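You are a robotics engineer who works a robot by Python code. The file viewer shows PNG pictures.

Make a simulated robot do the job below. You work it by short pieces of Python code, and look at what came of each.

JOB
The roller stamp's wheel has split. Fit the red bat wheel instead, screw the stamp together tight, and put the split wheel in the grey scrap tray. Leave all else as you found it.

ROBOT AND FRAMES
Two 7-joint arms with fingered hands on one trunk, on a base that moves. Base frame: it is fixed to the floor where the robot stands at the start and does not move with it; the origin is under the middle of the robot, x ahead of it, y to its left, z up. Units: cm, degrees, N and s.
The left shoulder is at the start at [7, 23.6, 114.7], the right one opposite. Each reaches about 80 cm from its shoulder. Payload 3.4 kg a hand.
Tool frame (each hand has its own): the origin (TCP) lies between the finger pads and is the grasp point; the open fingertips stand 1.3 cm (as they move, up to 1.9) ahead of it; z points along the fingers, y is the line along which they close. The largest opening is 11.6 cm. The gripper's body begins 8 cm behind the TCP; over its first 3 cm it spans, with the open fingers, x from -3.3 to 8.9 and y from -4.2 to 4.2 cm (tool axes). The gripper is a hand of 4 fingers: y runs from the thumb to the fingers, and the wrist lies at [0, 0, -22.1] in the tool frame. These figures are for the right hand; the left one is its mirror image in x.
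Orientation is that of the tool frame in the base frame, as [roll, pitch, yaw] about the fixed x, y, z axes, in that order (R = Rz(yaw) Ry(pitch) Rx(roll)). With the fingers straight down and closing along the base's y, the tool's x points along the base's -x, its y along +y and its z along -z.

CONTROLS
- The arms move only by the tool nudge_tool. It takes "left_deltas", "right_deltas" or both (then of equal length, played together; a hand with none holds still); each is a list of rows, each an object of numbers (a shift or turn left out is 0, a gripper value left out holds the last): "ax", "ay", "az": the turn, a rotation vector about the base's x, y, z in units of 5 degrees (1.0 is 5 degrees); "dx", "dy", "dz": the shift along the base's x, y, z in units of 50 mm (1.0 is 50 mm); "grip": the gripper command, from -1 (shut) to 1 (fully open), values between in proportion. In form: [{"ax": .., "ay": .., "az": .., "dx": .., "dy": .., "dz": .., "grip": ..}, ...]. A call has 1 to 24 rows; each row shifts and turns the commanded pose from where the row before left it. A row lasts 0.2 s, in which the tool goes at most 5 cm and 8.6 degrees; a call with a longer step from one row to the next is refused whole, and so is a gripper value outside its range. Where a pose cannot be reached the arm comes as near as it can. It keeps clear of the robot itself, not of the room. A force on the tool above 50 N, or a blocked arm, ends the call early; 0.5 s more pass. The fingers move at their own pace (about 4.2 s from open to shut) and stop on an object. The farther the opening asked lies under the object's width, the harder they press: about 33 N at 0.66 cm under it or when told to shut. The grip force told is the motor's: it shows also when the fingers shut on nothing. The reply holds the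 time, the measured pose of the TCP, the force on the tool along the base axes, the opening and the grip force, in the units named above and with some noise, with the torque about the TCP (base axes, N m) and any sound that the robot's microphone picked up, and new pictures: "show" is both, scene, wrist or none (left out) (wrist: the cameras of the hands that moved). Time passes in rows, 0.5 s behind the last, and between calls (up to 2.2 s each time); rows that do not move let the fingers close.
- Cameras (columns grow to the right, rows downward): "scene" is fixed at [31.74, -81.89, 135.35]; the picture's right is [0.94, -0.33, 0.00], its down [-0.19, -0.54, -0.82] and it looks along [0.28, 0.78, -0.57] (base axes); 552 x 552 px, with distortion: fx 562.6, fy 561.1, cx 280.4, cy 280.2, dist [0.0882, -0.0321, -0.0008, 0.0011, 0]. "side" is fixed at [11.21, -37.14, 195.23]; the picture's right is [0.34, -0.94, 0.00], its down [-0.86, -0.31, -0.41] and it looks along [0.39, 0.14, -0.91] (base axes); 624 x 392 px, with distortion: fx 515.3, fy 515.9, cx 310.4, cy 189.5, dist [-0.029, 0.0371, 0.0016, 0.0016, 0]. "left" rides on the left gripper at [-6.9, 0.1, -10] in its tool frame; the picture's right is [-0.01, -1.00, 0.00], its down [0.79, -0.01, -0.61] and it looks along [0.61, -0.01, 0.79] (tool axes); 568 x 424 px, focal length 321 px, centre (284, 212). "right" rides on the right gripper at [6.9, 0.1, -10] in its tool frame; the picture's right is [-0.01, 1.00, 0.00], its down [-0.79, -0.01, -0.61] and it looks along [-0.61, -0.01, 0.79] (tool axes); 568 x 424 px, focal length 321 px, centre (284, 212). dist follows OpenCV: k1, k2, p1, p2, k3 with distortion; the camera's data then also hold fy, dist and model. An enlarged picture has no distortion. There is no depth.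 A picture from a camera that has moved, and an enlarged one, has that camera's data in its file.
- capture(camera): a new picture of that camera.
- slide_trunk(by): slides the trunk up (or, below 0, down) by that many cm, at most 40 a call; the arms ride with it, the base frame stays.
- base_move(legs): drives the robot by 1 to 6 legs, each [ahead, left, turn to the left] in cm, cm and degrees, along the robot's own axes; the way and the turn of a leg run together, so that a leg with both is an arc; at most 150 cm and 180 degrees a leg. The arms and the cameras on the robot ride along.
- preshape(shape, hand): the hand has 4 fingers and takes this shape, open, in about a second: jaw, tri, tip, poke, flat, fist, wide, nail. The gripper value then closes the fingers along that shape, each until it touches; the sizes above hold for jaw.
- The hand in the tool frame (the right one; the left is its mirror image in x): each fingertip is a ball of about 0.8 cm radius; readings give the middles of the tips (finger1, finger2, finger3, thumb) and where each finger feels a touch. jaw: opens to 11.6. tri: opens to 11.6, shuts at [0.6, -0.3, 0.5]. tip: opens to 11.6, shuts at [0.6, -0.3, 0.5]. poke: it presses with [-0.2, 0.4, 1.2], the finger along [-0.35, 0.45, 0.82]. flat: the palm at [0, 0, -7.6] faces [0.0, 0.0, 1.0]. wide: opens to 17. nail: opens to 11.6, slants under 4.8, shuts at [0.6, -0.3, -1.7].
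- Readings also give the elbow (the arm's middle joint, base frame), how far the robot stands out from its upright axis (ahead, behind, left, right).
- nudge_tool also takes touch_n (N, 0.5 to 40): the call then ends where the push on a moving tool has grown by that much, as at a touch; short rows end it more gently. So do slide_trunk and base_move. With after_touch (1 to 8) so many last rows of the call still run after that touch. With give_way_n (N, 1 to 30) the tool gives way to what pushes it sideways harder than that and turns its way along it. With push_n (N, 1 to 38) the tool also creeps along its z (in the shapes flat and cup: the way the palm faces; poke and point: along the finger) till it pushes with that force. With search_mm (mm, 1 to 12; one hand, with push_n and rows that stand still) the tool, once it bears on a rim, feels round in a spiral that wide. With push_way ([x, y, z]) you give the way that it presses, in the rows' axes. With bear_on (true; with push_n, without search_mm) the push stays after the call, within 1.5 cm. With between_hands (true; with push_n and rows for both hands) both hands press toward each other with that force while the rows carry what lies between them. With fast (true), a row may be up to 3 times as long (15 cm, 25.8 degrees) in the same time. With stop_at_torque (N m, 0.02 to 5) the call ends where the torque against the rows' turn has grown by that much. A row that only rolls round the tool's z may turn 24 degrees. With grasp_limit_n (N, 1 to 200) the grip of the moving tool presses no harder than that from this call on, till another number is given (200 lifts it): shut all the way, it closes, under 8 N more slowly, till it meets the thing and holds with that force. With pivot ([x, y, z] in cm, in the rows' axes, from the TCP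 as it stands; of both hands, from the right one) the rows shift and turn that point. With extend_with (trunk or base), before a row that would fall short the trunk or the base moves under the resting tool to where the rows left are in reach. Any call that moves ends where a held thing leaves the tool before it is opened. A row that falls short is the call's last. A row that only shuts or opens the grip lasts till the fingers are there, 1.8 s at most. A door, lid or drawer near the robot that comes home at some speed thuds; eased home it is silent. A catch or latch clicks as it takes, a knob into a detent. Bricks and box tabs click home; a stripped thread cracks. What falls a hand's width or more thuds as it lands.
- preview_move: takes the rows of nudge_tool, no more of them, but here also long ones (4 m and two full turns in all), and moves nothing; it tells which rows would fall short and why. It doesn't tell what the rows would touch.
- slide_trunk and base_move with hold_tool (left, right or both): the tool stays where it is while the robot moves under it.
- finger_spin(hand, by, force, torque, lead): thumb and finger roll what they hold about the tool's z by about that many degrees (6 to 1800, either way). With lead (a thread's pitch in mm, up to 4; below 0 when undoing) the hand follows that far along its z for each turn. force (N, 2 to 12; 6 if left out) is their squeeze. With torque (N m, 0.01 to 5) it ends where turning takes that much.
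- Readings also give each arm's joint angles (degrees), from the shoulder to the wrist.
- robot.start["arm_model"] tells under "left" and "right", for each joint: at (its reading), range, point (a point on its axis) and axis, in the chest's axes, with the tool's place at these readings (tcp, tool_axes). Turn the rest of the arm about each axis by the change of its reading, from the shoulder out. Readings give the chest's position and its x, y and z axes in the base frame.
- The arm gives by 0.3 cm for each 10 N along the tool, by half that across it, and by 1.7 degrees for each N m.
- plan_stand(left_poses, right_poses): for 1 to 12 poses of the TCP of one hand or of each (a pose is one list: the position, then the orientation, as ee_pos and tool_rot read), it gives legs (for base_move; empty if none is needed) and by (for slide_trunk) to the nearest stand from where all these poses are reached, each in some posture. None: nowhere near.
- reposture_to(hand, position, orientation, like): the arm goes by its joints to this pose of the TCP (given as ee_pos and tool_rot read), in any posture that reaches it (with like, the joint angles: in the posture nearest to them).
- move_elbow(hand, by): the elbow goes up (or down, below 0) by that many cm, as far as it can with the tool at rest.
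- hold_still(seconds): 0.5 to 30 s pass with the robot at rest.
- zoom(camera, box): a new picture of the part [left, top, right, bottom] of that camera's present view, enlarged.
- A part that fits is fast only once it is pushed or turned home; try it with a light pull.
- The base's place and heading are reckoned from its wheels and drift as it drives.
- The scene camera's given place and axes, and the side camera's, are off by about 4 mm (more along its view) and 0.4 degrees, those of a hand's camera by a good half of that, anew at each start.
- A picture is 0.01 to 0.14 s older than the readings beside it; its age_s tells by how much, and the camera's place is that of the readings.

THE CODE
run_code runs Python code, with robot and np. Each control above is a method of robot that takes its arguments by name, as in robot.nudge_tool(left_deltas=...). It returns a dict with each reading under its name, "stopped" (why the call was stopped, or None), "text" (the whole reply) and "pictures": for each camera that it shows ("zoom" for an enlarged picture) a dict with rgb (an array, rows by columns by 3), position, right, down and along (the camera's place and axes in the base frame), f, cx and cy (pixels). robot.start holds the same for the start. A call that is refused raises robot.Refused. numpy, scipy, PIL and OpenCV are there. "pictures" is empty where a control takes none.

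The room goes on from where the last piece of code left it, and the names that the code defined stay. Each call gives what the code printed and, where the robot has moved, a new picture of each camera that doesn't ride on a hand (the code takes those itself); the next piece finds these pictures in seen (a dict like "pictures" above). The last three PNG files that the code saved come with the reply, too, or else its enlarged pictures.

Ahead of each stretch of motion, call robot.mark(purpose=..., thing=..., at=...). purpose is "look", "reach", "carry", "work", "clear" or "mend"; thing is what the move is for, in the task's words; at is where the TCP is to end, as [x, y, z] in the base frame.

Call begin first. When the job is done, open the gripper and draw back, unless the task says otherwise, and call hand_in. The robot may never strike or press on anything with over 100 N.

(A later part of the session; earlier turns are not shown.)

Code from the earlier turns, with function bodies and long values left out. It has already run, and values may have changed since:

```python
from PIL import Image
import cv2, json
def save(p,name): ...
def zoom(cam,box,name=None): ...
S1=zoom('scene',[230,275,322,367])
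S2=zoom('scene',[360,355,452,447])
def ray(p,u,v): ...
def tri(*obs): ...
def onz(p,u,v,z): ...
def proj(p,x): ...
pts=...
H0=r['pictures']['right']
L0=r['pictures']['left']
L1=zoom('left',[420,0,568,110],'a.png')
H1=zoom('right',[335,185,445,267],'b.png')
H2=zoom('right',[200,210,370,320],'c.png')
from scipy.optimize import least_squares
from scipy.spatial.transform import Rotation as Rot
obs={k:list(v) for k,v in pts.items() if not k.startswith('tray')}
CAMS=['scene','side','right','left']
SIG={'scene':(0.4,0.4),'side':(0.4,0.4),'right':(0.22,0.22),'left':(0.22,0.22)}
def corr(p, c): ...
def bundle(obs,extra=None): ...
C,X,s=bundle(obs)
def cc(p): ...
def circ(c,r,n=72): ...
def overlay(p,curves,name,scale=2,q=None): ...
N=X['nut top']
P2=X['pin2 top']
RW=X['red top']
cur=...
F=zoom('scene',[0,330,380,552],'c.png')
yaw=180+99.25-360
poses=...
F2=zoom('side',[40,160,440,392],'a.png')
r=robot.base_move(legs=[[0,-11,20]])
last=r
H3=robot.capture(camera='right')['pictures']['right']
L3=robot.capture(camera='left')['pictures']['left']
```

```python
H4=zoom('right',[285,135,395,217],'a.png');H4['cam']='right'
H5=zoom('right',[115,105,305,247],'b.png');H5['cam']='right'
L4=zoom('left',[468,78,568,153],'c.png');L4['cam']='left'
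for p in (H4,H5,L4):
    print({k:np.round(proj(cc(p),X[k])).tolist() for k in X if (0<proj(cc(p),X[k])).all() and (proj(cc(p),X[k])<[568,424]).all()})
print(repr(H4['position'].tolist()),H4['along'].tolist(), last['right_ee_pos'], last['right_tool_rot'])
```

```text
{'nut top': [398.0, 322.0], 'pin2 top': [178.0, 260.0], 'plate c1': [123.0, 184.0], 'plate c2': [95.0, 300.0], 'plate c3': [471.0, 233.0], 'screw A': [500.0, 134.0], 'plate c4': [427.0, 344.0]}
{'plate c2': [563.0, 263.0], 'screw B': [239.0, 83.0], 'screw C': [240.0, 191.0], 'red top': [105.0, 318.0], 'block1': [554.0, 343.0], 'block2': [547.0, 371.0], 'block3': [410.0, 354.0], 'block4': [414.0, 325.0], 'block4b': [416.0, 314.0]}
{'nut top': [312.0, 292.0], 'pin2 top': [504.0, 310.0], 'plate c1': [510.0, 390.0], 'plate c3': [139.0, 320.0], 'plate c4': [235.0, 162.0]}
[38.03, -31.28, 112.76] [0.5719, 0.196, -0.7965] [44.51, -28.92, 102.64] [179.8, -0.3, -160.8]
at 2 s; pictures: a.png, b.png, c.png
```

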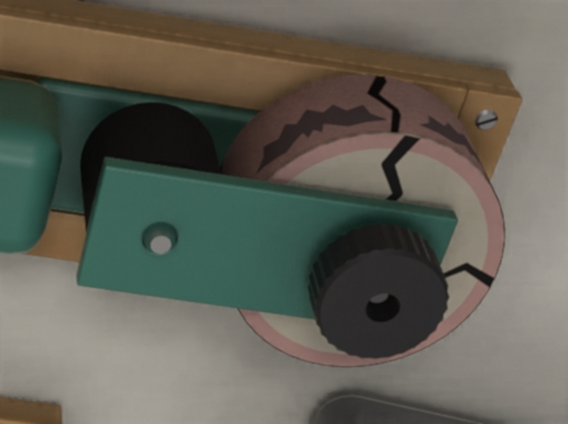

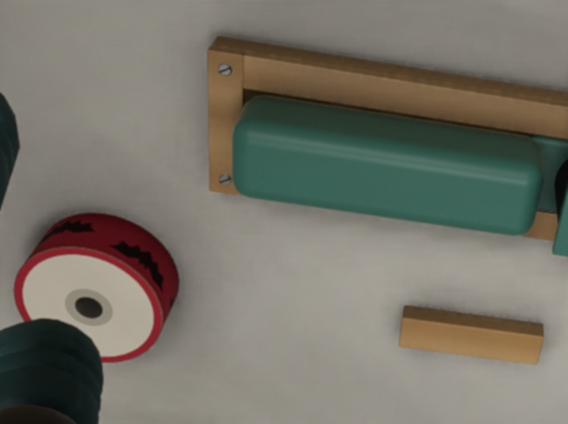

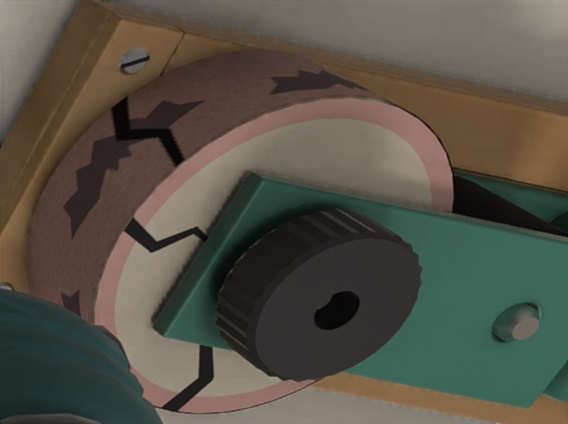

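```python
for p in (H0,H1,H2): p['old']=True;p['shot']='h0'
for p in (L0,L1): p['old']=True;p['shot']='l0'
for p in (H4,H5): p['shot']='h1'
L4['shot']='l1'
def add(p,d):
    for k,(u,v) in d.items(): obs.setdefault(k,[]).append((p,u,v))
add(H4,{'nut top':(382.5,307.5),'pin2 top':(161,244.5),'plate c1':(104,165),'plate c2':(78,284),'plate c3':(457,218),'screw A':(486,119.5)})
add(H5,{'screw B':(224.5,69.5),'screw C':(225,179),'red top':(89,307.5),'block1':(543,335),'block2':(537,364),'block3':(399,346),'block4':(402,317),'plate c2':(553,252.5)})
add(L4,{'nut top':(337,310.5),'pin2 top':(524.5,328.5),'plate c1':(529,407),'plate c3':(165,337),'plate c4':(262,178)})
def shift(q,d):
    R=Rot.from_euler('z',d[2],degrees=True).as_matrix();c=np.array([55,-22,0.])
    q=dict(q);q['position']=R@(np.array(q['position'])-c)+c+[d[0],d[1],0]
    for k in ('right','down','along'): q[k]=R@np.array(q[k])
    return q
def full(p,C):
    q=corr(p,C[p['cam']])
    if p.get('shot') in C: q=corr(q,C[p['shot']])
    if p.get('old') or p['cam'] in ('scene','side'): q=shift(q,C['drift'])
    return q
def bundle(obs,fixed=(),extra=None):
    keys=[k for k in obs if len(obs[k])>1]
    shots=sorted({p['shot'] for k in keys for p,_,_ in obs[k] if 'shot' in p})
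    names=CAMS+shots;n0=6*len(names)
    x0=np.concatenate([np.zeros(n0+3)]+[X[k] if k in X else tri(*obs[k])[0] for k in keys])
    def un(x):
        C={n:x[6*i:6*i+6] for i,n in enumerate(names)};C['drift']=x[n0:n0+3]
        return C,{k:x[n0+3+3*i:n0+6+3*i] for i,k in enumerate(keys)}
    def f(x):
        C,XX=un(x);res=[]
        for n in CAMS: res+=list(C[n][:3]/SIG[n][0]*np.array([1.3,1.3,0.8]))+list(C[n][3:]/SIG[n][1]*1.3)
        for n in shots: res+=list(C[n][:3]/0.03)+list(C[n][3:]/0.05)
        res+=list(C['drift']/1.5)
        cache={}
        for k in keys:
            for p,u,v in obs[k]:
                if id(p) not in cache: cache[id(p)]=full(p,C)
                res+=list((proj(cache[id(p)],XX[k])-[u,v])/p.get('sig',1.0))
        if extra: res+=list(extra(C,XX))
        return np.array(res)
    s=least_squares(f,x0,loss='soft_l1')
    C,XX=un(s.x);sd=un(np.sqrt(np.diag(np.linalg.inv(s.jac.T@s.jac))))
    return C,XX,sd
def cc(p): return full(p,C)
def report():
    for n in C: print(n,C[n],'+-',sd[0][n])
    for k in X: print(k,X[k],'+-',sd[1][k],'maxres',max(np.abs(proj(cc(p),X[k])-[u,v]).max() for p,u,v in obs[k]).round(1))
for k in pts:
    if k.startswith('tray'): pass
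C,X,sd=bundle(obs);report()
TR={k:tri(*[(cc(p),u,v) for p,u,v in pts[k]])[0] for k in pts if k.startswith('tray')};print(TR,np.mean(list(TR.values()),0))
```

```text
scene [ 0.31 -0.06  0.25  0.1   0.15 -0.4 ] +- [0.29 0.25 0.34 0.18 0.18 0.18]
side [-0.07  0.02 -0.01  0.1  -0.07 -0.07] +- [0.27 0.27 0.39 0.15 0.14 0.16]
right [-0.01 -0.16  0.1  -0.06  0.02  0.1 ] +- [0.14 0.22 0.17 0.15 0.14 0.15]
left [ 0.02  0.05 -0.46 -0.12  0.03  0.05] +- [0.15 0.16 0.26 0.19 0.15 0.16]
h0 [ 0.02 -0.   -0.02  0.    0.03 -0.01] +- [0.04 0.03 0.04 0.05 0.06 0.05]
h1 [-0.02  0.    0.03 -0.01 -0.03  0.01] +- [0.04 0.03 0.04 0.05 0.06 0.05]
l0 [ 0.02 -0.01 -0.01  0.01  0.03  0.  ] +- [0.04 0.03 0.03 0.05 0.06 0.05]
l1 [-0.02  0.01  0.01 -0.02 -0.03  0.  ] +- [0.04 0.03 0.03 0.05 0.06 0.05]
drift [-0.21 -0.54 -0.5 ] +- [0.07 0.09 0.12]
nut top [ 52.67 -18.34  85.94] +- [0.19 0.15 0.25] maxres 1.8
pin2 top [ 53.33 -22.6   84.79] +- [0.19 0.15 0.25] maxres 0.9
plate c1 [ 52.18 -24.21  84.51] +- [0.19 0.15 0.25] maxres 1.1
plate c2 [ 54.9  -23.76  84.5 ] +- [0.2  0.15 0.25] maxres 1.0
plate c3 [ 51.09 -17.22  84.5 ] +- [0.19 0.15 0.25] maxres 1.1
screw A [ 50.17 -16.25  81.46] +- [0.2  0.15 0.27] maxres 0.7
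screw B [ 53.25 -36.09  81.5 ] +- [0.2  0.17 0.26] maxres 0.6
screw C [ 57.47 -35.43  81.52] +- [0.21 0.17 0.27] maxres 0.6
red top [ 64.11 -39.43  82.62] +- [0.22 0.18 0.27] maxres 0.5
block1 [ 60.96 -21.75  81.04] +- [0.21 0.16 0.28] maxres 0.8
block2 [ 62.55 -21.48  80.99] +- [0.21 0.16 0.28] maxres 1.0
block3 [ 63.42 -27.35  81.04] +- [0.21 0.16 0.28] maxres 0.3
block4 [ 61.88 -27.6   81.06] +- [0.21 0.16 0.28] maxres 1.1
block4b [ 61.93 -27.59  80.19] +- [0.21 0.17 0.29] maxres 1.1
plate c4 [ 53.82 -16.78  84.44] +- [0.19 0.15 0.26] maxres 1.1
{'tray n r': array([ 58.48, -15.82,  82.73]), 'tray f r': array([ 67.53, -15.1 ,  82.72]), 'tray f l': array([66.85, -6.01, 82.59]), 'tray n l': array([57.96, -6.66, 82.67])} [ 62.7  -10.89  82.68]
at 2 s; pictures: none, as the robot has not moved
```

```python
def Rof(r): return Rot.from_euler('xyz',r,degrees=True)
def G(w): return float(np.clip(2*w/11.6-1,-1,1))
YAW=-81.2
def Rdown(yaw): return Rof([180,0,yaw])
def mkrows(way,yaw=None,w=None,n=None,step=3.5,hold=0,R1=None):
    p0=np.array(last['right_ee_pos'],float);R0=Rof(last['right_tool_rot'])
    W=np.vstack([p0,np.atleast_2d(np.array(way,float))])
    seg=np.linalg.norm(np.diff(W,axis=0),axis=1);L=np.concatenate([[0],np.cumsum(seg)])
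    if yaw is not None: R1=Rdown(yaw)
    rv=np.degrees((R1*R0.inv()).as_rotvec()) if R1 is not None else np.zeros(3)
    n=n or max(2,int(np.ceil(max(L[-1]/step,np.linalg.norm(rv)/6))))
    t=np.linspace(0,1,n+1);s=0.5*t+0.5*(3*t**2-2*t**3)
    Pp=np.stack([np.interp(s*L[-1],L,W[:,i]) for i in range(3)],1)
    rows=[]
    for i in range(n):
        d=(Pp[i+1]-Pp[i])/5;a=rv*(s[i+1]-s[i])/5
        row=dict(dx=float(d[0]),dy=float(d[1]),dz=float(d[2]),ax=float(a[0]),ay=float(a[1]),az=float(a[2]))
        if w is not None: row['grip']=G(w)
        rows.append(row)
    return rows+[dict(dx=0.0) for _ in range(hold)]
def tipsW(r=None):
    r=r or last
    return np.array(r['right_ee_pos'])+Rof(r['right_tool_rot']).apply(np.array(r['right_fingertips']))
def show(r):
    global last
    last=r
    print('\n'.join(l for l in r['text'].split('\n') if not l.startswith(('left_','chest','stands','robot x','trunk'))))
    print('stopped:',r['stopped'],'| tips',np.round(tipsW(r),2).tolist())
def go(way,yaw=None,w=None,n=None,step=3.5,hold=0,R1=None,**kw):
    r=robot.nudge_tool(right_deltas=mkrows(way,yaw,w,n,step,hold,R1),**kw);show(r);return r
def hand(name=None):
    p=robot.capture(camera='right')['pictures']['right'];p['cam']='right'
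    if name: save(p,name)
    return p
def zoom(cam,box,name=None,shot=None):
    p=robot.zoom(camera=cam,box=[int(b) for b in box])['pictures']['zoom'];p['cam']=cam
    if shot: p['shot']=shot
    if name: save(p,name)
    return p
N=X['nut top']
tgt=np.array([N[0],N[1],89.5])-Rdown(YAW).apply([0.8,-0.3,0.5])
print(tgt); print(robot.preview_move(right_deltas=mkrows([tgt,tgt-[0,0,4]],YAW,4.0,n=15))['text'])
robot.mark(purpose='reach',thing="the stamp's knurled nut",at=[float(tgt[0]),float(tgt[1]),86.0])
show(robot.preshape(shape='tip',hand='right'))
go([tgt],YAW,4.0,n=15)
H6=hand('a.png')
zoom('scene',[210,215,330,335],'b.png')
```

```text
[ 52.25 -17.59  90.  ]
every row is in reach
right fingertips at the last pose, as now bent (base frame): [[45.9, -20.5, 85.6], [45.3, -16.7, 85.6], [58.3, -14.7, 85.7], [58.9, -18.4, 85.7]]
time: 2.8
right_ee_pos: [44.55, -28.9, 102.71]
right_tool_rot: [179.9, -0.1, -160.7]
right_contact_force: [-0.3, -0.3, 0.1]
right_wrist_torque: [0.02, 0.03, -0.03]
right_width: 11.61
right_grip_force: 0.1
right_shape: tip
right_fingertips: [[1.87, 6.58, 0.5], [-1.88, 6.55, 0.57], [-1.85, -6.64, 0.53], [1.89, -6.57, 0.52]]
right_joint angles: [46.1, 77.2, -21.4, 129.6, -80.3, 115.1, 139.1]
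right_elbow: [31.67, -53.12, 111.66]
stopped: None | tips [[40.61, -23.31, 102.22], [44.16, -22.1, 102.15], [48.49, -34.55, 102.17], [44.94, -35.72, 102.18]]
time: 7.1
right_ee_pos: [52.13, -17.62, 90.17]
right_tool_rot: [180.0, 0.0, -81.1]
right_contact_force: [-0.2, -0.2, -0.5]
right_wrist_torque: [0.01, -0.01, 0.02]
right_width: 3.99
right_grip_force: 0.1
right_shape: tip
right_fingertips: [[1.89, 2.79, 0.48], [-1.92, 2.75, 0.48], [-1.88, -2.76, 0.48], [1.92, -2.79, 0.44]]
right_joint angles: [58.5, 53.0, -56.4, 110.0, -105.1, 103.0, 60.1]
right_elbow: [38.54, -44.3, 106.43]
right joints allow a turn about the tool's z of: [110.0, -230.0]
stopped: None | tips [[49.67, -19.92, 89.69], [49.12, -16.15, 89.69], [54.57, -15.34, 89.69], [55.18, -19.09, 89.73]]
at 7 s; pictures: scene, side, a.png, b.png
```

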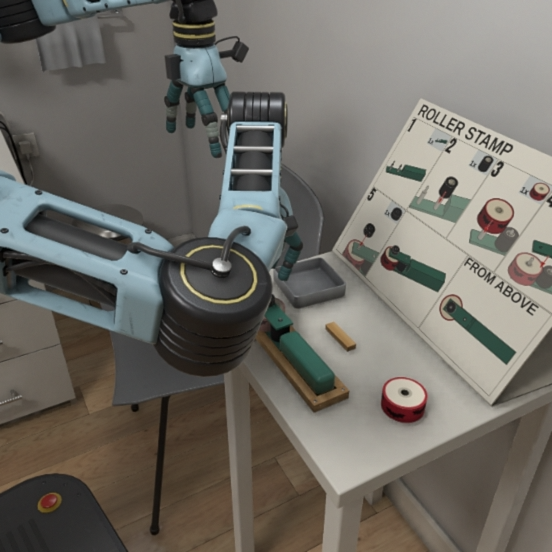

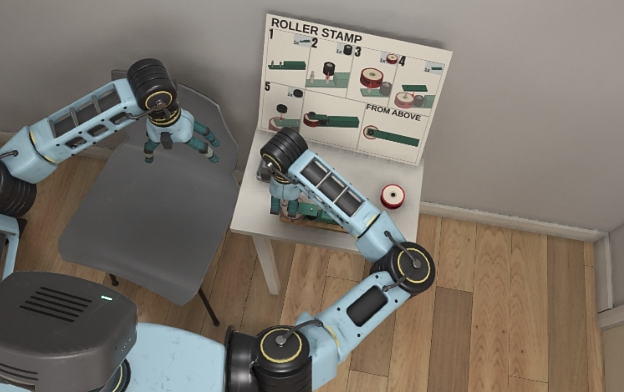

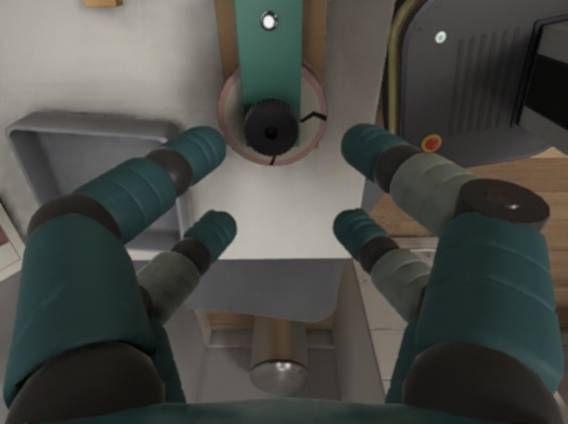

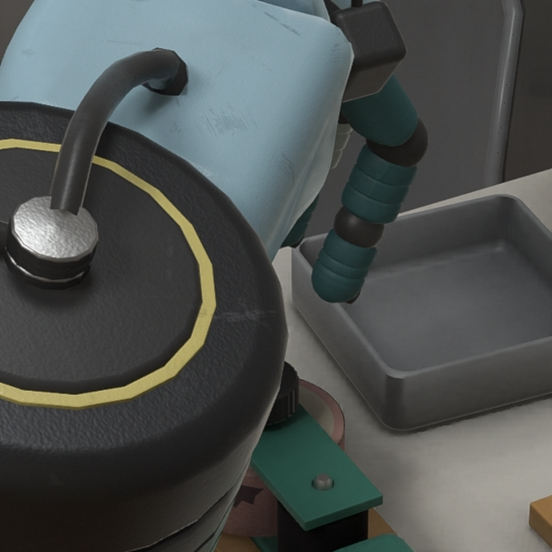

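```python
H7=zoom('right',[160,0,390,172],'a.png',shot='h2')
H8=zoom('right',[214,80,334,170],'b.png',shot='h2')
L5=zoom('left',[420,40,568,200],'c.png',shot='l2')
def pred(p): print({k:np.round(proj(cc(p),X[k])).tolist() for k in X if (0<proj(cc(p),X[k])).all() and (proj(cc(p),X[k])<p['rgb'].shape[1::-1]).all()})
pred(H7);pred(H8);pred(L5);print(proj(cc(L5),tipsW()))
```

```text
{'nut top': [287.0, 327.0], 'pin2 top': [282.0, 55.0], 'plate c3': [355.0, 359.0], 'screw A': [377.0, 345.0], 'plate c4': [225.0, 359.0]}
{'nut top': [294.0, 249.0], 'plate c3': [424.0, 309.0], 'screw A': [467.0, 283.0], 'plate c4': [176.0, 310.0]}
{'nut top': [460.0, 241.0], 'pin2 top': [547.0, 250.0], 'plate c1': [549.0, 287.0], 'plate c3': [379.0, 254.0], 'screw A': [303.0, 234.0], 'plate c4': [424.0, 179.0]}
[[494.25 382.5 ]
 [391.74 362.87]
 [506.34 202.72]
 [622.78 226.12]]
at 7 s; pictures: a.png, b.png, c.png
```

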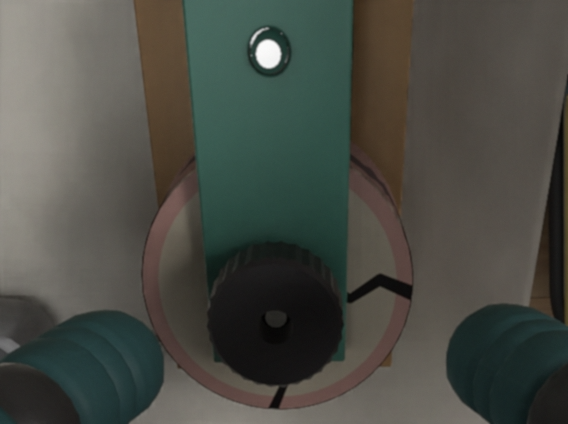

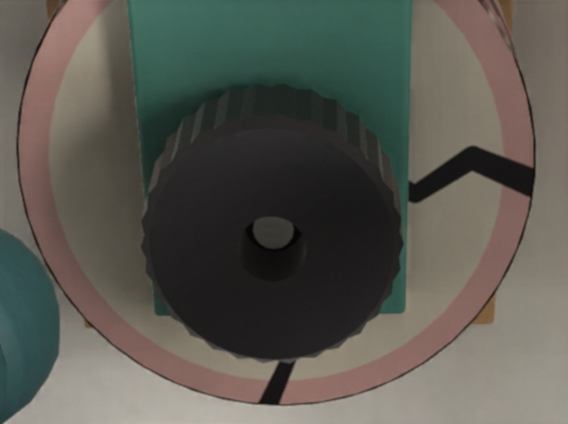

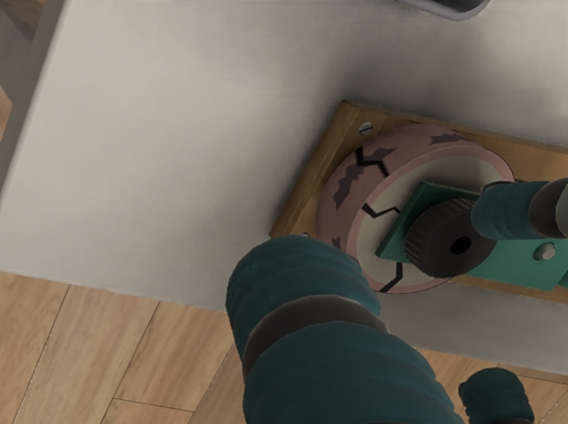

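```python
add(H7,{'pin2 top':(268,54)})
add(H8,{'nut top':(273.5,248.5),'plate c3':(405.5,312.5),'plate c4':(155,315)})
H6['shot']='h2'; r6=last
S6=zoom('scene',[210,215,330,335])
T6=tipsW(r6)
def extra(C,XX):
    q=corr(H6,C['right']);uv=proj(q,T6)
    res=[((uv[0,0]+uv[3,0])/2-284.0)/0.7,((uv[1,0]+uv[2,0])/2-285.0)/0.7]
    res+=list((proj(full(S6,C),T6[3])-[337,277])/3)
    res+=list((proj(full(L5,C),T6[2])-[499,212])/4)
    zs=[XX['plate c%d'%i][2] for i in (1,2,3,4)]
    res+=list((np.array(zs)-np.mean(zs))/0.02)
    return res
C,X,sd=bundle(obs,extra=extra);report()
def sph(q,c,r):
    d=c-q['position'];d/=np.linalg.norm(d);a=np.cross(d,[0,0,1.]);a/=np.linalg.norm(a);b=np.cross(d,a)
    t=np.linspace(0,2*np.pi,40)[:,None];return c+r*(np.cos(t)*a+np.sin(t)*b)
H9=zoom('right',[170,100,400,272],shot='h2')
overlay(H9,[sph(cc(H9),t,0.8) for t in T6],'a.png')
overlay(S6,[sph(cc(S6),t,0.8) for t in T6],'b.png')
```

```text
scene [ 0.39 -0.02  0.27  0.16  0.2  -0.39] +- [0.27 0.23 0.29 0.16 0.19 0.18]
side [-0.06 -0.    0.    0.16 -0.07 -0.02] +- [0.27 0.27 0.32 0.13 0.13 0.16]
right [ 0.04 -0.12  0.21 -0.14  0.02  0.18] +- [0.03 0.09 0.11 0.13 0.12 0.14]
left [ 0.02 -0.03 -0.57 -0.05 -0.02  0.02] +- [0.11 0.1  0.16 0.15 0.14 0.14]
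h0 [ 0.02 -0.   -0.02 -0.    0.02 -0.  ] +- [0.03 0.03 0.04 0.05 0.05 0.05]
h1 [-0.02  0.01  0.02 -0.03 -0.02  0.01] +- [0.04 0.03 0.03 0.05 0.05 0.05]
h2 [ 0.   -0.02  0.    0.01  0.    0.  ] +- [0.03 0.03 0.03 0.05 0.05 0.05]
l0 [ 0.02 -0.   -0.01  0.    0.02  0.  ] +- [0.03 0.03 0.03 0.05 0.05 0.05]
l1 [-0.03  0.01  0.01 -0.02 -0.05  0.  ] +- [0.04 0.03 0.03 0.05 0.07 0.05]
drift [-0.23 -0.47 -0.52] +- [0.06 0.06 0.11]
nut top [ 52.8  -18.24  85.93] +- [0.03 0.05 0.12] maxres 2.1
pin2 top [ 53.46 -22.49  84.78] +- [0.04 0.05 0.12] maxres 0.8
plate c1 [ 52.31 -24.1   84.49] +- [0.04 0.06 0.12] maxres 1.0
plate c2 [ 55.03 -23.65  84.49] +- [0.04 0.06 0.12] maxres 1.0
plate c3 [ 51.22 -17.1   84.5 ] +- [0.03 0.05 0.12] maxres 1.6
screw A [ 50.31 -16.14  81.45] +- [0.04 0.06 0.13] maxres 0.7
screw B [ 53.37 -35.98  81.46] +- [0.07 0.07 0.14] maxres 0.5
screw C [ 57.59 -35.32  81.49] +- [0.07 0.08 0.15] maxres 0.5
red top [ 64.23 -39.34  82.59] +- [0.09 0.09 0.16] maxres 0.5
block1 [ 61.1  -21.64  81.03] +- [0.07 0.08 0.15] maxres 0.8
block2 [ 62.7  -21.38  80.98] +- [0.07 0.08 0.15] maxres 1.0
block3 [ 63.56 -27.25  81.03] +- [0.08 0.08 0.15] maxres 0.4
block4 [ 62.02 -27.5   81.04] +- [0.07 0.08 0.15] maxres 1.1
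block4b [ 62.07 -27.49  80.17] +- [0.08 0.09 0.16] maxres 1.0
plate c4 [ 53.97 -16.65  84.48] +- [0.04 0.06 0.12] maxres 1.5
at 7 s; pictures: a.png, b.png
```

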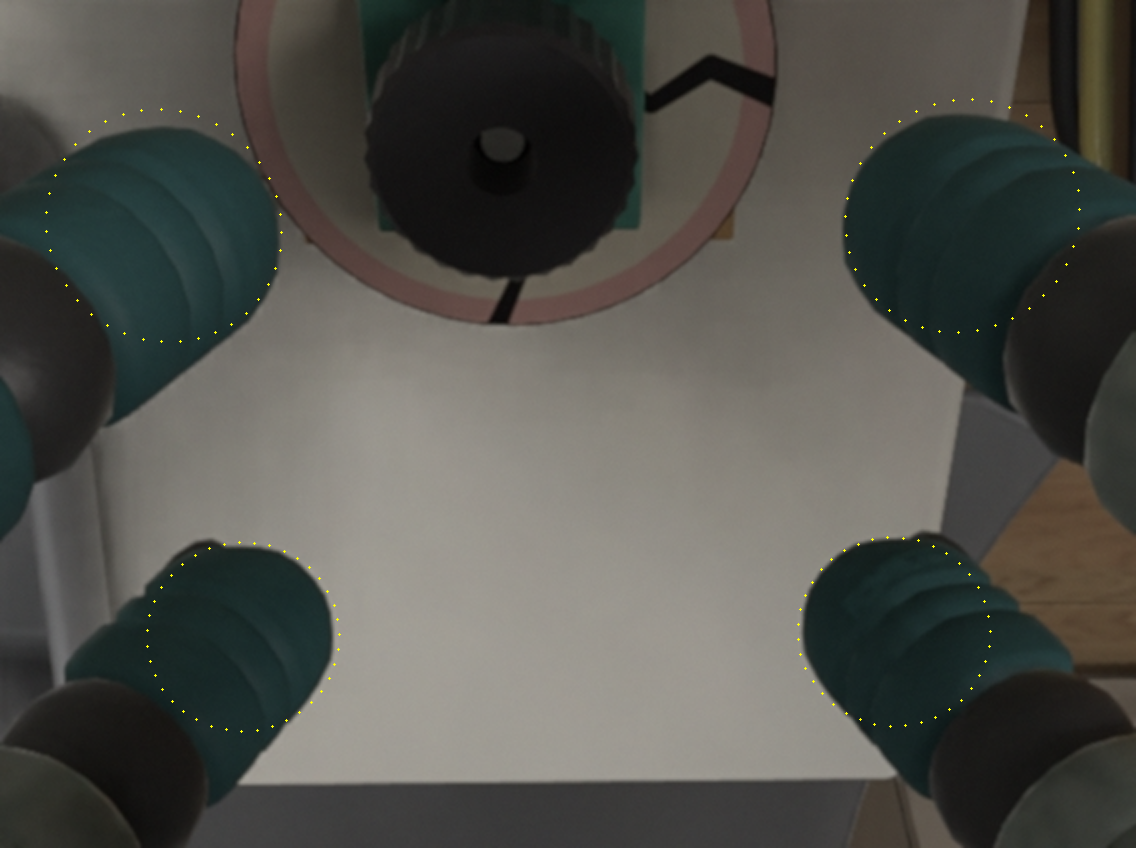

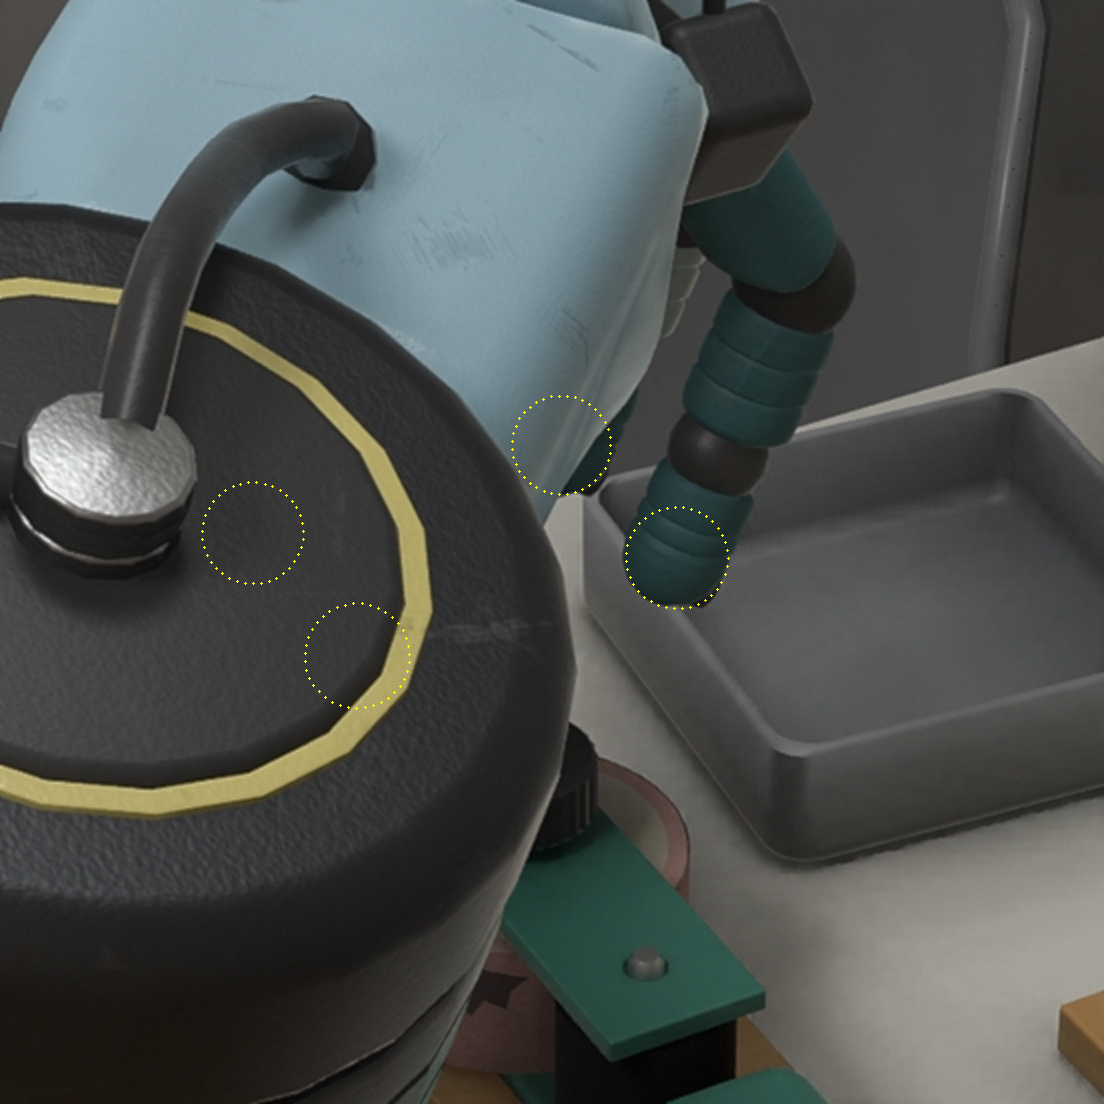

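```python
PIN=np.array([1.9,0,0.47])
def tcp_for(pt,yaw=YAW,off=PIN): return np.array(pt,float)-Rdown(yaw).apply(off)
N=X['nut top'].copy()
t=tcp_for([N[0],N[1],85.45]);print(t)
robot.mark(purpose='reach',thing="the stamp's knurled nut",at=t.round(2).tolist())
go([t+[0,0,1.8],t],YAW,n=8,touch_n=4)
H10=zoom('right',[184,70,384,220],'a.png',shot='h3');pred(H10)
overlay(H10,[sph(cc(H10),t,0.8) for t in tipsW()]+[circ(N,1.28),circ(N,0.3,20)],'a.png')
L6=zoom('left',[468,78,568,153],'c.png',shot='l2')
```

```text
[ 52.51 -16.36  85.92]
time: 9.5
right_ee_pos: [52.4, -16.29, 85.9]
right_tool_rot: [179.9, 0.0, -81.1]
right_contact_force: [-0.2, 0.7, 0.0]
right_wrist_torque: [0.01, 0.03, 0.02]
right_width: 3.99
right_grip_force: 0.0
right_shape: tip
right_fingertips: [[1.89, 2.79, 0.48], [-1.92, 2.75, 0.48], [-1.88, -2.76, 0.48], [1.92, -2.79, 0.44]]
right_joint angles: [55.4, 50.2, -59.6, 106.6, -109.9, 98.2, 59.5]
right_elbow: [38.28, -43.46, 104.54]
right joints allow a turn about the tool's z of: [120.0, -230.0]
stopped: None | tips [[49.94, -18.59, 85.42], [49.39, -14.82, 85.42], [54.84, -14.01, 85.42], [55.45, -17.76, 85.46]]
{'nut top': [274.0, 242.0], 'plate c3': [375.0, 281.0], 'screw A': [400.0, 247.0], 'plate c4': [177.0, 284.0]}
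at 9 s; pictures: scene, side, a.png, c.png
```

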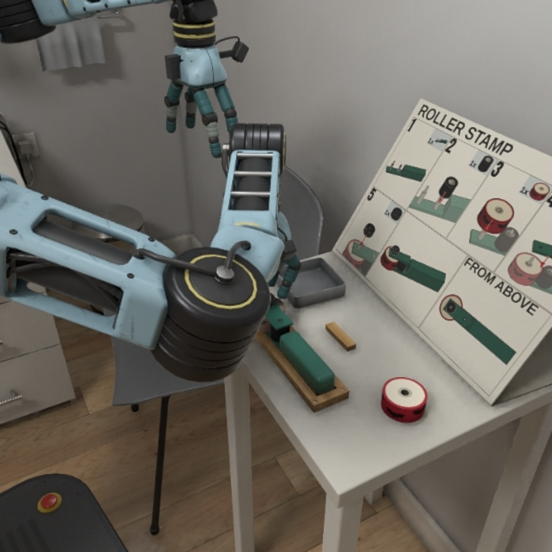

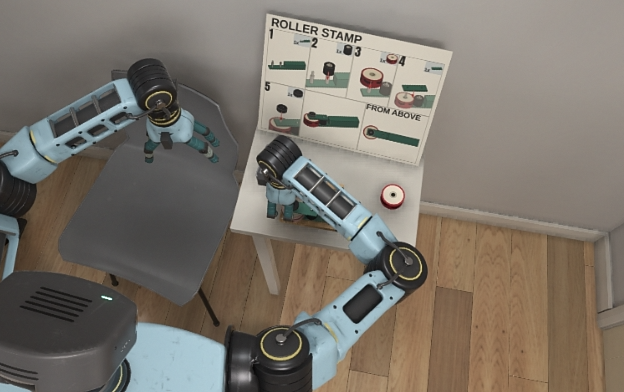

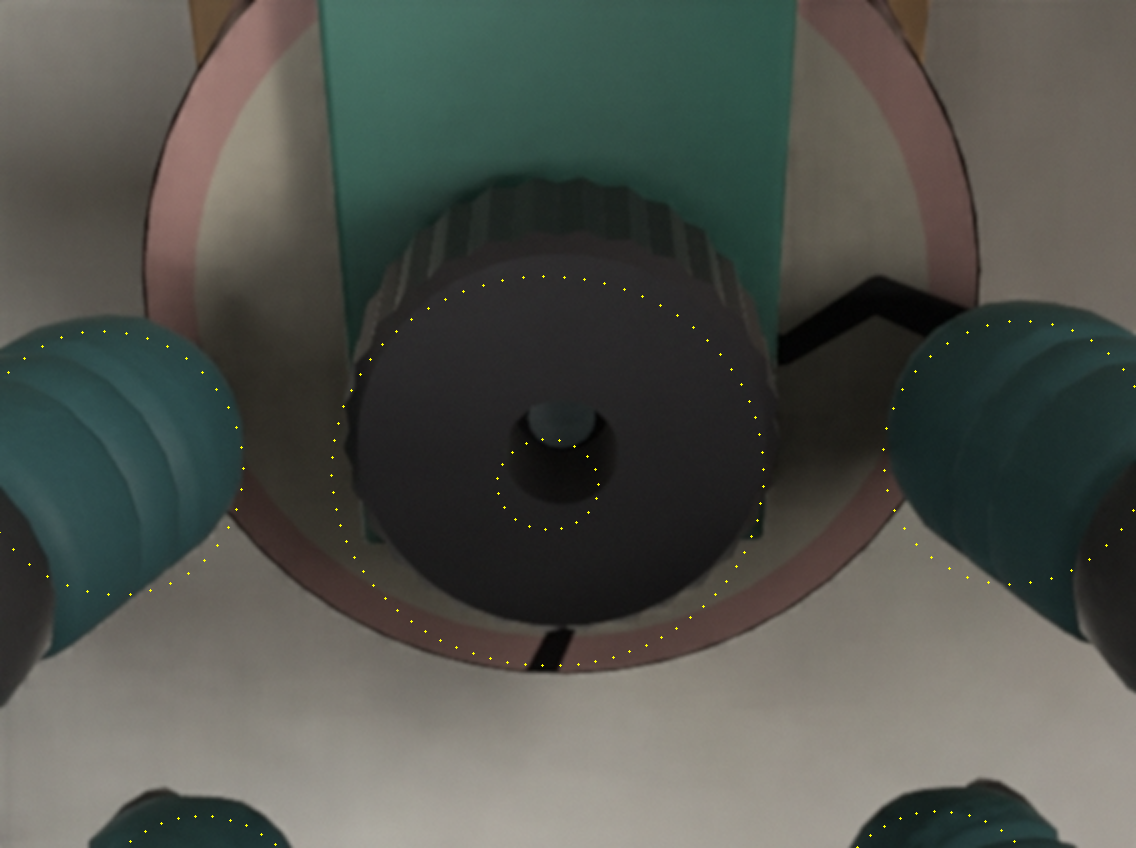

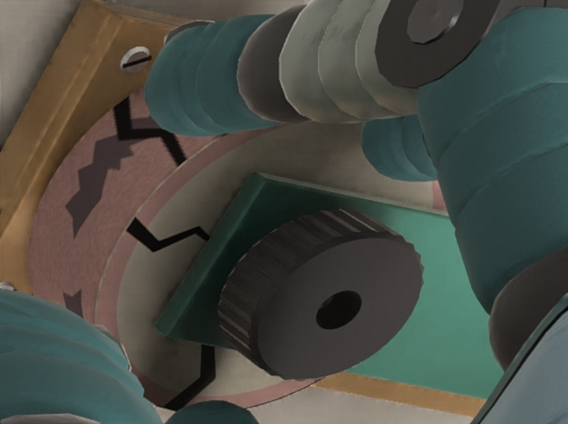

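```python
ps=[hand() for _ in range(8)]
with np.printoptions(precision=4):
    for p in ps: print(p['position'],p['along'],p['right'])
    for p,r in ((H0,robot.start),(H6,r6),(H10,last)):
        R=Rof(r['right_tool_rot']);print(R.inv().apply(p['position']-np.array(r['right_ee_pos'])),R.inv().apply(p['right']),R.inv().apply(p['down']),R.inv().apply(p['along']))
print(H9['position'],H8['position'],H7['position'],H6['position'])
```

```text
[ 53.5  -23.29  95.87] [-0.0903  0.6008 -0.7943] [-0.9895 -0.1447  0.0031]
[ 53.5  -23.29  95.87] [-0.0903  0.6008 -0.7943] [-0.9895 -0.1447  0.0031]
[ 53.5  -23.29  95.87] [-0.0903  0.6008 -0.7943] [-0.9895 -0.1447  0.0031]
[ 53.5  -23.29  95.87] [-0.0903  0.6008 -0.7943] [-0.9895 -0.1447  0.0031]
[ 53.5  -23.29  95.87] [-0.0903  0.6008 -0.7943] [-0.9895 -0.1447  0.0031]
[ 53.5  -23.29  95.87] [-0.0903  0.6008 -0.7943] [-0.9895 -0.1447  0.0031]
[ 53.5  -23.29  95.87] [-0.0903  0.6008 -0.7943] [-0.9895 -0.1447  0.0031]
[ 53.5  -23.29  95.87] [-0.0903  0.6008 -0.7943] [-0.9895 -0.1447  0.0031]
[ 6.7974  0.0173 -9.9381] [-0.0088  1.     -0.0001] [-0.7941 -0.007  -0.6077] [-0.6077 -0.0053  0.7941]
[  6.829  -0.044 -10.03 ] [-0.01    1.     -0.0033] [-0.7958 -0.01   -0.6055] [-0.6055 -0.0033  0.7959]
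[ 7.0859  0.0136 -9.97  ] [-0.0101  1.     -0.0014] [-0.7943 -0.0089 -0.6075] [-0.6075 -0.0051  0.7943]
[ 53.23 -24.36 100.2 ] [ 53.23 -24.36 100.2 ] [ 53.23 -24.36 100.2 ] [ 53.23 -24.36 100.2 ]
at 9 s; pictures: none, as the robot has not moved
```

```python
MP=np.array([6.9,0.05,-10.0]);MA=np.array([-0.6075,-0.0053,0.7943]);MR=np.array([-0.0088,1,0.0]);MR/=np.linalg.norm(MR);MA-=MR*(MA@MR);MA/=np.linalg.norm(MA);MD=np.cross(MA,MR)
def repose(p,pos,R):
    p['position']=np.array(pos)+R.apply(MP);p['right']=R.apply(MR);p['down']=R.apply(MD);p['along']=R.apply(MA);return p
def toolcam(p,C_=None): return corr(repose(dict(p),[0,0,0],Rot.identity()),(C_ or C)['right'])
cmd=np.array([52.51,-16.35,85.90]);cmdR=Rdown(-81.15)
repose(H10,cmd,cmdR)
for p in (H6,H7,H8,H9): repose(p,cmd-[0.38,1.26,-4.25],cmdR)
add(H10,{'nut top':(281.5,226.5),'plate c3':(381.5,268.5),'plate c4':(183,271)})
ft=np.array(r6['right_fingertips']);T6=cmd-[0.38,1.26,-4.25]+cmdR.apply(ft)
sil=[(H10,3,121.5,225),(H10,3,100,177),(H10,3,72,160),(H10,0,443.5,218),(H10,0,466,169),(H10,0,492,154),(H9,2,166,318),(H9,2,152,284),(H9,1,402,312),(H9,1,416,281)]
def extra(C,XX):
    res=[]
    for p,i,u,v in sil:
        o,d=ray(toolcam(p,C),u,v);res.append((np.linalg.norm(np.cross(ft[i]-o,d))-0.78)/0.03)
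    res+=list((proj(full(S6,C),T6[3])-[337,277])/3)
    res+=list((proj(full(L5,C),T6[2])-[499,212])/4)
    zs=[XX['plate c%d'%i][2] for i in (1,2,3,4)]
    res+=list((np.array(zs)-np.mean(zs))/0.02)
    for n in ('h2','h3'): res+=list(C[n][:3]/0.04)
    return res
import inspect
def bundle(obs,extra=None):
    keys=[k for k in obs if len(obs[k])>1]
    shots=sorted({p['shot'] for k in keys for p,_,_ in obs[k] if 'shot' in p})
    names=CAMS+shots;n0=6*len(names)
    x0=np.concatenate([np.zeros(n0+3)]+[X[k] if k in X else tri(*obs[k])[0] for k in keys])
    def un(x):
        C={n:x[6*i:6*i+6] for i,n in enumerate(names)};C['drift']=x[n0:n0+3]
        return C,{k:x[n0+3+3*i:n0+6+3*i] for i,k in enumerate(keys)}
    def f(x):
        C,XX=un(x);res=[]
        for n in CAMS: res+=list(C[n][:3]/SIG[n][0]*np.array([1.3,1.3,0.8]))+list(C[n][3:]/SIG[n][1]*1.3)
        for n in shots: res+=list(C[n][:3]/0.08)+list(C[n][3:]/0.08)
        res+=list(C['drift']/1.5);cache={}
        for k in keys:
            for p,u,v in obs[k]:
                if id(p) not in cache: cache[id(p)]=full(p,C)
                res+=list((proj(cache[id(p)],XX[k])-[u,v])/p.get('sig',1.0))
        if extra: res+=list(extra(C,XX))
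        return np.array(res)
    s=least_squares(f,x0,loss='soft_l1')
    C,XX=un(s.x);sd=un(np.sqrt(np.diag(np.linalg.inv(s.jac.T@s.jac))))
    return C,XX,sd
L5['shot']='l1';L5.update({k:L4[k] for k in ('position','right','down','along')})
C,X,sd=bundle(obs,extra);report();print(np.round(extra(C,X),1))
def totool(p,x):
    q=cc(p);t=toolcam(p);d=np.array(x)-q['position']
    return t['position']+sum((d@q[k])*t[k] for k in ('right','down','along'))
print('nut top in tool',totool(H10,X['nut top']))
```

```text
scene [ 0.33 -0.02  0.2   0.14  0.21 -0.35] +- [0.27 0.22 0.29 0.16 0.19 0.17]
side [-0.07 -0.02 -0.08  0.12 -0.04  0.03] +- [0.27 0.27 0.32 0.13 0.13 0.16]
right [ 0.02 -0.14  0.14 -0.07 -0.04  0.19] +- [0.03 0.03 0.07 0.13 0.12 0.14]
left [ 0.06  0.02 -0.53 -0.05  0.    0.03] +- [0.12 0.1  0.16 0.15 0.14 0.14]
h0 [ 0.03  0.01 -0.06 -0.01  0.   -0.  ] +- [0.08 0.07 0.08 0.07 0.07 0.07]
h1 [-0.07  0.05  0.07 -0.04 -0.02  0.02] +- [0.07 0.06 0.07 0.08 0.08 0.08]
h2 [-0.   -0.02  0.    0.04  0.   -0.  ] +- [0.03 0.03 0.03 0.09 0.07 0.08]
h3 [ 0.02  0.01  0.   -0.01  0.02 -0.  ] +- [0.03 0.03 0.03 0.08 0.08 0.08]
l0 [ 0.03 -0.   -0.01 -0.01  0.   -0.  ] +- [0.08 0.07 0.07 0.08 0.07 0.08]
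l1 [-0.02  0.01 -0.01  0.   -0.    0.01] +- [0.07 0.07 0.07 0.08 0.07 0.08]
drift [-0.15 -0.53 -0.5 ] +- [0.1  0.1  0.13]
nut top [ 52.81 -18.35  85.94] +- [0.03 0.05 0.07] maxres 2.1
pin2 top [ 53.47 -22.61  84.79] +- [0.03 0.05 0.07] maxres 0.8
plate c1 [ 52.33 -24.21  84.51] +- [0.04 0.05 0.07] maxres 1.0
plate c2 [ 55.05 -23.77  84.5 ] +- [0.04 0.05 0.07] maxres 1.0
plate c3 [ 51.23 -17.21  84.51] +- [0.03 0.05 0.07] maxres 1.3
screw A [ 50.31 -16.25  81.47] +- [0.04 0.05 0.08] maxres 0.8
screw B [ 53.37 -36.11  81.49] +- [0.07 0.06 0.11] maxres 0.4
screw C [ 57.59 -35.45  81.51] +- [0.07 0.06 0.11] maxres 0.5
red top [ 64.23 -39.47  82.62] +- [0.09 0.08 0.12] maxres 0.5
block1 [ 61.1  -21.77  81.05] +- [0.07 0.07 0.11] maxres 0.9
block2 [ 62.7 -21.5  81. ] +- [0.07 0.07 0.11] maxres 0.9
block3 [ 63.56 -27.38  81.04] +- [0.07 0.07 0.11] maxres 0.5
block4 [ 62.02 -27.62  81.06] +- [0.07 0.07 0.11] maxres 1.1
block4b [ 62.07 -27.61  80.19] +- [0.08 0.08 0.12] maxres 1.0
plate c4 [ 53.98 -16.76  84.49] +- [0.03 0.05 0.07] maxres 1.5
[ 0.5 -0.6 -0.7  0.1 -0.  -0.1 -0.9  0.9 -2.3  0.6 -0.1  0.2  0.5  0.1  0.1 -0.   0.4 -0.5 -0.  -0.5  0.1  0.4  0.4  0.1]
nut top in tool [ 2.04 -0.01 -0.03]
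at 9 s; pictures: none, as the robot has not moved
```

```python
def mkrows(way,yaw=None,w=None,n=None,step=3.5,hold=0,R1=None):
    W=np.vstack([cmd,np.atleast_2d(np.array(way,float))])
    seg=np.linalg.norm(np.diff(W,axis=0),axis=1);L=np.concatenate([[0],np.cumsum(seg)])
    if yaw is not None: R1=Rdown(yaw)
    if R1 is None: R1=cmdR
    rv=np.degrees((R1*cmdR.inv()).as_rotvec())
    n=n or max(2,int(np.ceil(max(L[-1]/step,np.linalg.norm(rv)/6))))
    t=np.linspace(0,1,n+1);s=0.5*t+0.5*(3*t**2-2*t**3)
    Pp=np.stack([np.interp(s*L[-1],L,W[:,i]) for i in range(3)],1)
    rows=[]
    for i in range(n):
        d=(Pp[i+1]-Pp[i])/5;a=rv*(s[i+1]-s[i])/5
        row=dict(dx=float(d[0]),dy=float(d[1]),dz=float(d[2]),ax=float(a[0]),ay=float(a[1]),az=float(a[2]))
        if w is not None:
            wi=w[min(i,len(w)-1)] if isinstance(w,(list,tuple)) else w
            if wi is not None: row['grip']=G(wi)
        rows.append(row)
    return rows+[dict(dx=0.0) for _ in range(hold)],W[-1].copy(),R1
def go(way,yaw=None,w=None,n=None,step=3.5,hold=0,R1=None,tail=(),**kw):
    global cmd,cmdR
    rows,p1,R1=mkrows(way,yaw,w,n,step,hold,R1)
    r=robot.nudge_tool(right_deltas=rows+list(tail),**kw);show(r)
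    cmd,cmdR=p1,R1
    if r['stopped'] or 'push_n' in kw: cmd=np.array(r['right_ee_pos'],float)
    print('cmd',cmd)
    return r
N=X['nut top'].copy()
t=tcp_for([N[0],N[1],85.43]);print(t)
robot.mark(purpose='work',thing="the stamp's knurled nut",at=t.round(2).tolist())
go([t],w=1.8,n=2,tail=[dict(grip=G(1.8)),dict(dx=0.),dict(dx=0.)],grasp_limit_n=8)
H11=zoom('right',[184,70,384,220],'a.png');hand('b.png');
```

```text
[ 52.52 -16.47  85.9 ]
time: 11.4
right_ee_pos: [52.44, -16.4, 85.93]
right_tool_rot: [179.9, 0.0, -81.1]
right_contact_force: [0.3, 1.6, 0.4]
right_mean force: [-0.06, 1.09, -0.2]
right_wrist_torque: [0.02, 0.01, 0.04]
right_width: 2.0
right_grip_force: 7.8
right_shape: tip
right_fingertips: [[1.93, 1.75, 0.44], [-1.91, 0.79, 0.05], [-1.93, -0.67, 0.07], [2.0, -1.87, 0.44]]
right_touch: [[1.89, 1.17, 0.42], -, -, [1.85, -1.34, 0.36]]
right_joint angles: [55.3, 50.5, -59.5, 106.7, -109.8, 98.1, 59.4]
right_elbow: [38.41, -43.68, 104.9]
right joints allow a turn about the tool's z of: [120.0, -230.0]
stopped: None | tips [[51.01, -18.58, 85.49], [51.36, -14.64, 85.88], [52.8, -14.39, 85.86], [54.6, -18.09, 85.49]]
cmd [ 52.52 -16.47  85.9 ]
at 11 s; pictures: scene, side, a.png, b.png
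```

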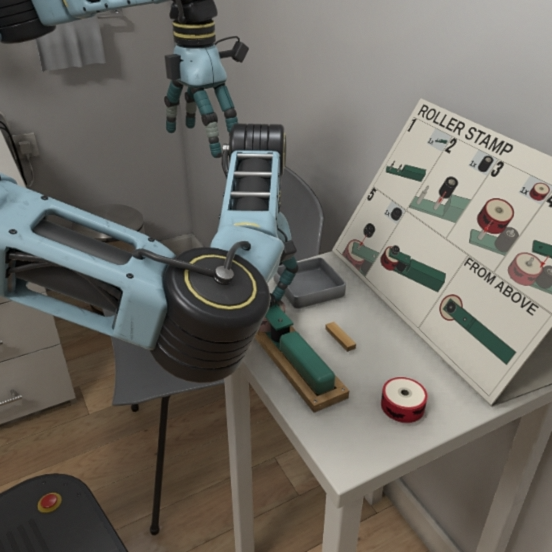

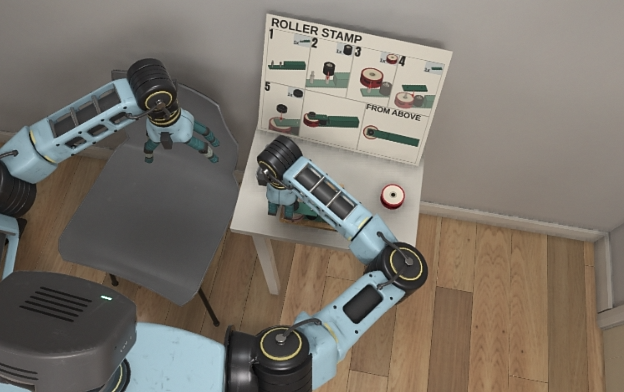

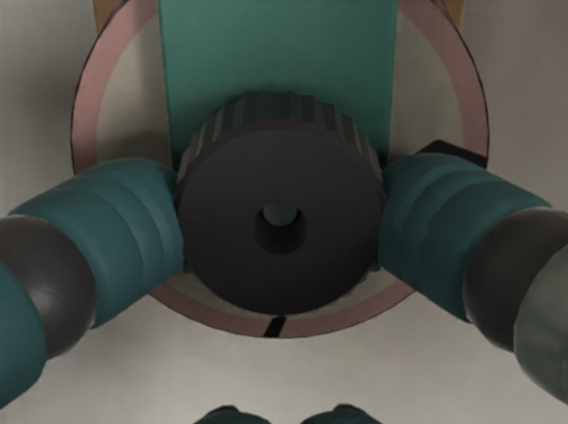

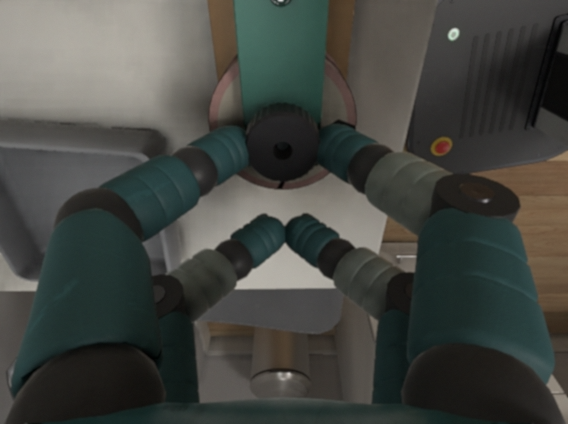

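```python
L7=zoom('left',[468,78,568,153],'c.png')
r=robot.finger_spin(hand='right',by=-20,force=8,lead=-1.5);show(r)
H12=zoom('right',[184,70,384,220],'a.png');L8=zoom('left',[468,78,568,153],'b.png')
print([k for k in r if k not in robot.start])
```

```text
time: 14.8
right_ee_pos: [52.45, -16.45, 85.94]
right_tool_rot: [179.8, -0.1, -61.5]
right_contact_force: [-0.5, -0.4, 0.1]
right_mean force: [-1.94, -0.54, 1.41]
right_wrist_torque: [0.01, 0.01, 0.01]
right_width: 2.68
right_grip_force: 0.1
right_shape: tip
right_fingertips: [[1.96, 2.4, 0.55], [-1.91, 1.15, 0.12], [-1.89, -1.21, 0.13], [1.89, -2.2, 0.42]]
right_touch: [[1.91, 1.57, 0.51], -, -, -]
right_joint angles: [56.6, 50.9, -61.1, 106.7, -109.2, 97.5, 40.1]
right_elbow: [38.46, -43.33, 105.06]
fingers rolled: -20.0
strokes: 1
stopped: None | tips [[51.27, -19.32, 85.4], [50.53, -15.32, 85.82], [52.61, -14.21, 85.8], [55.28, -17.06, 85.52]]
['left_mean force', 'right_mean force', 'right_touch', 'fingers rolled', 'strokes']
at 15 s; pictures: scene, side, c.png, a.png, b.png
```

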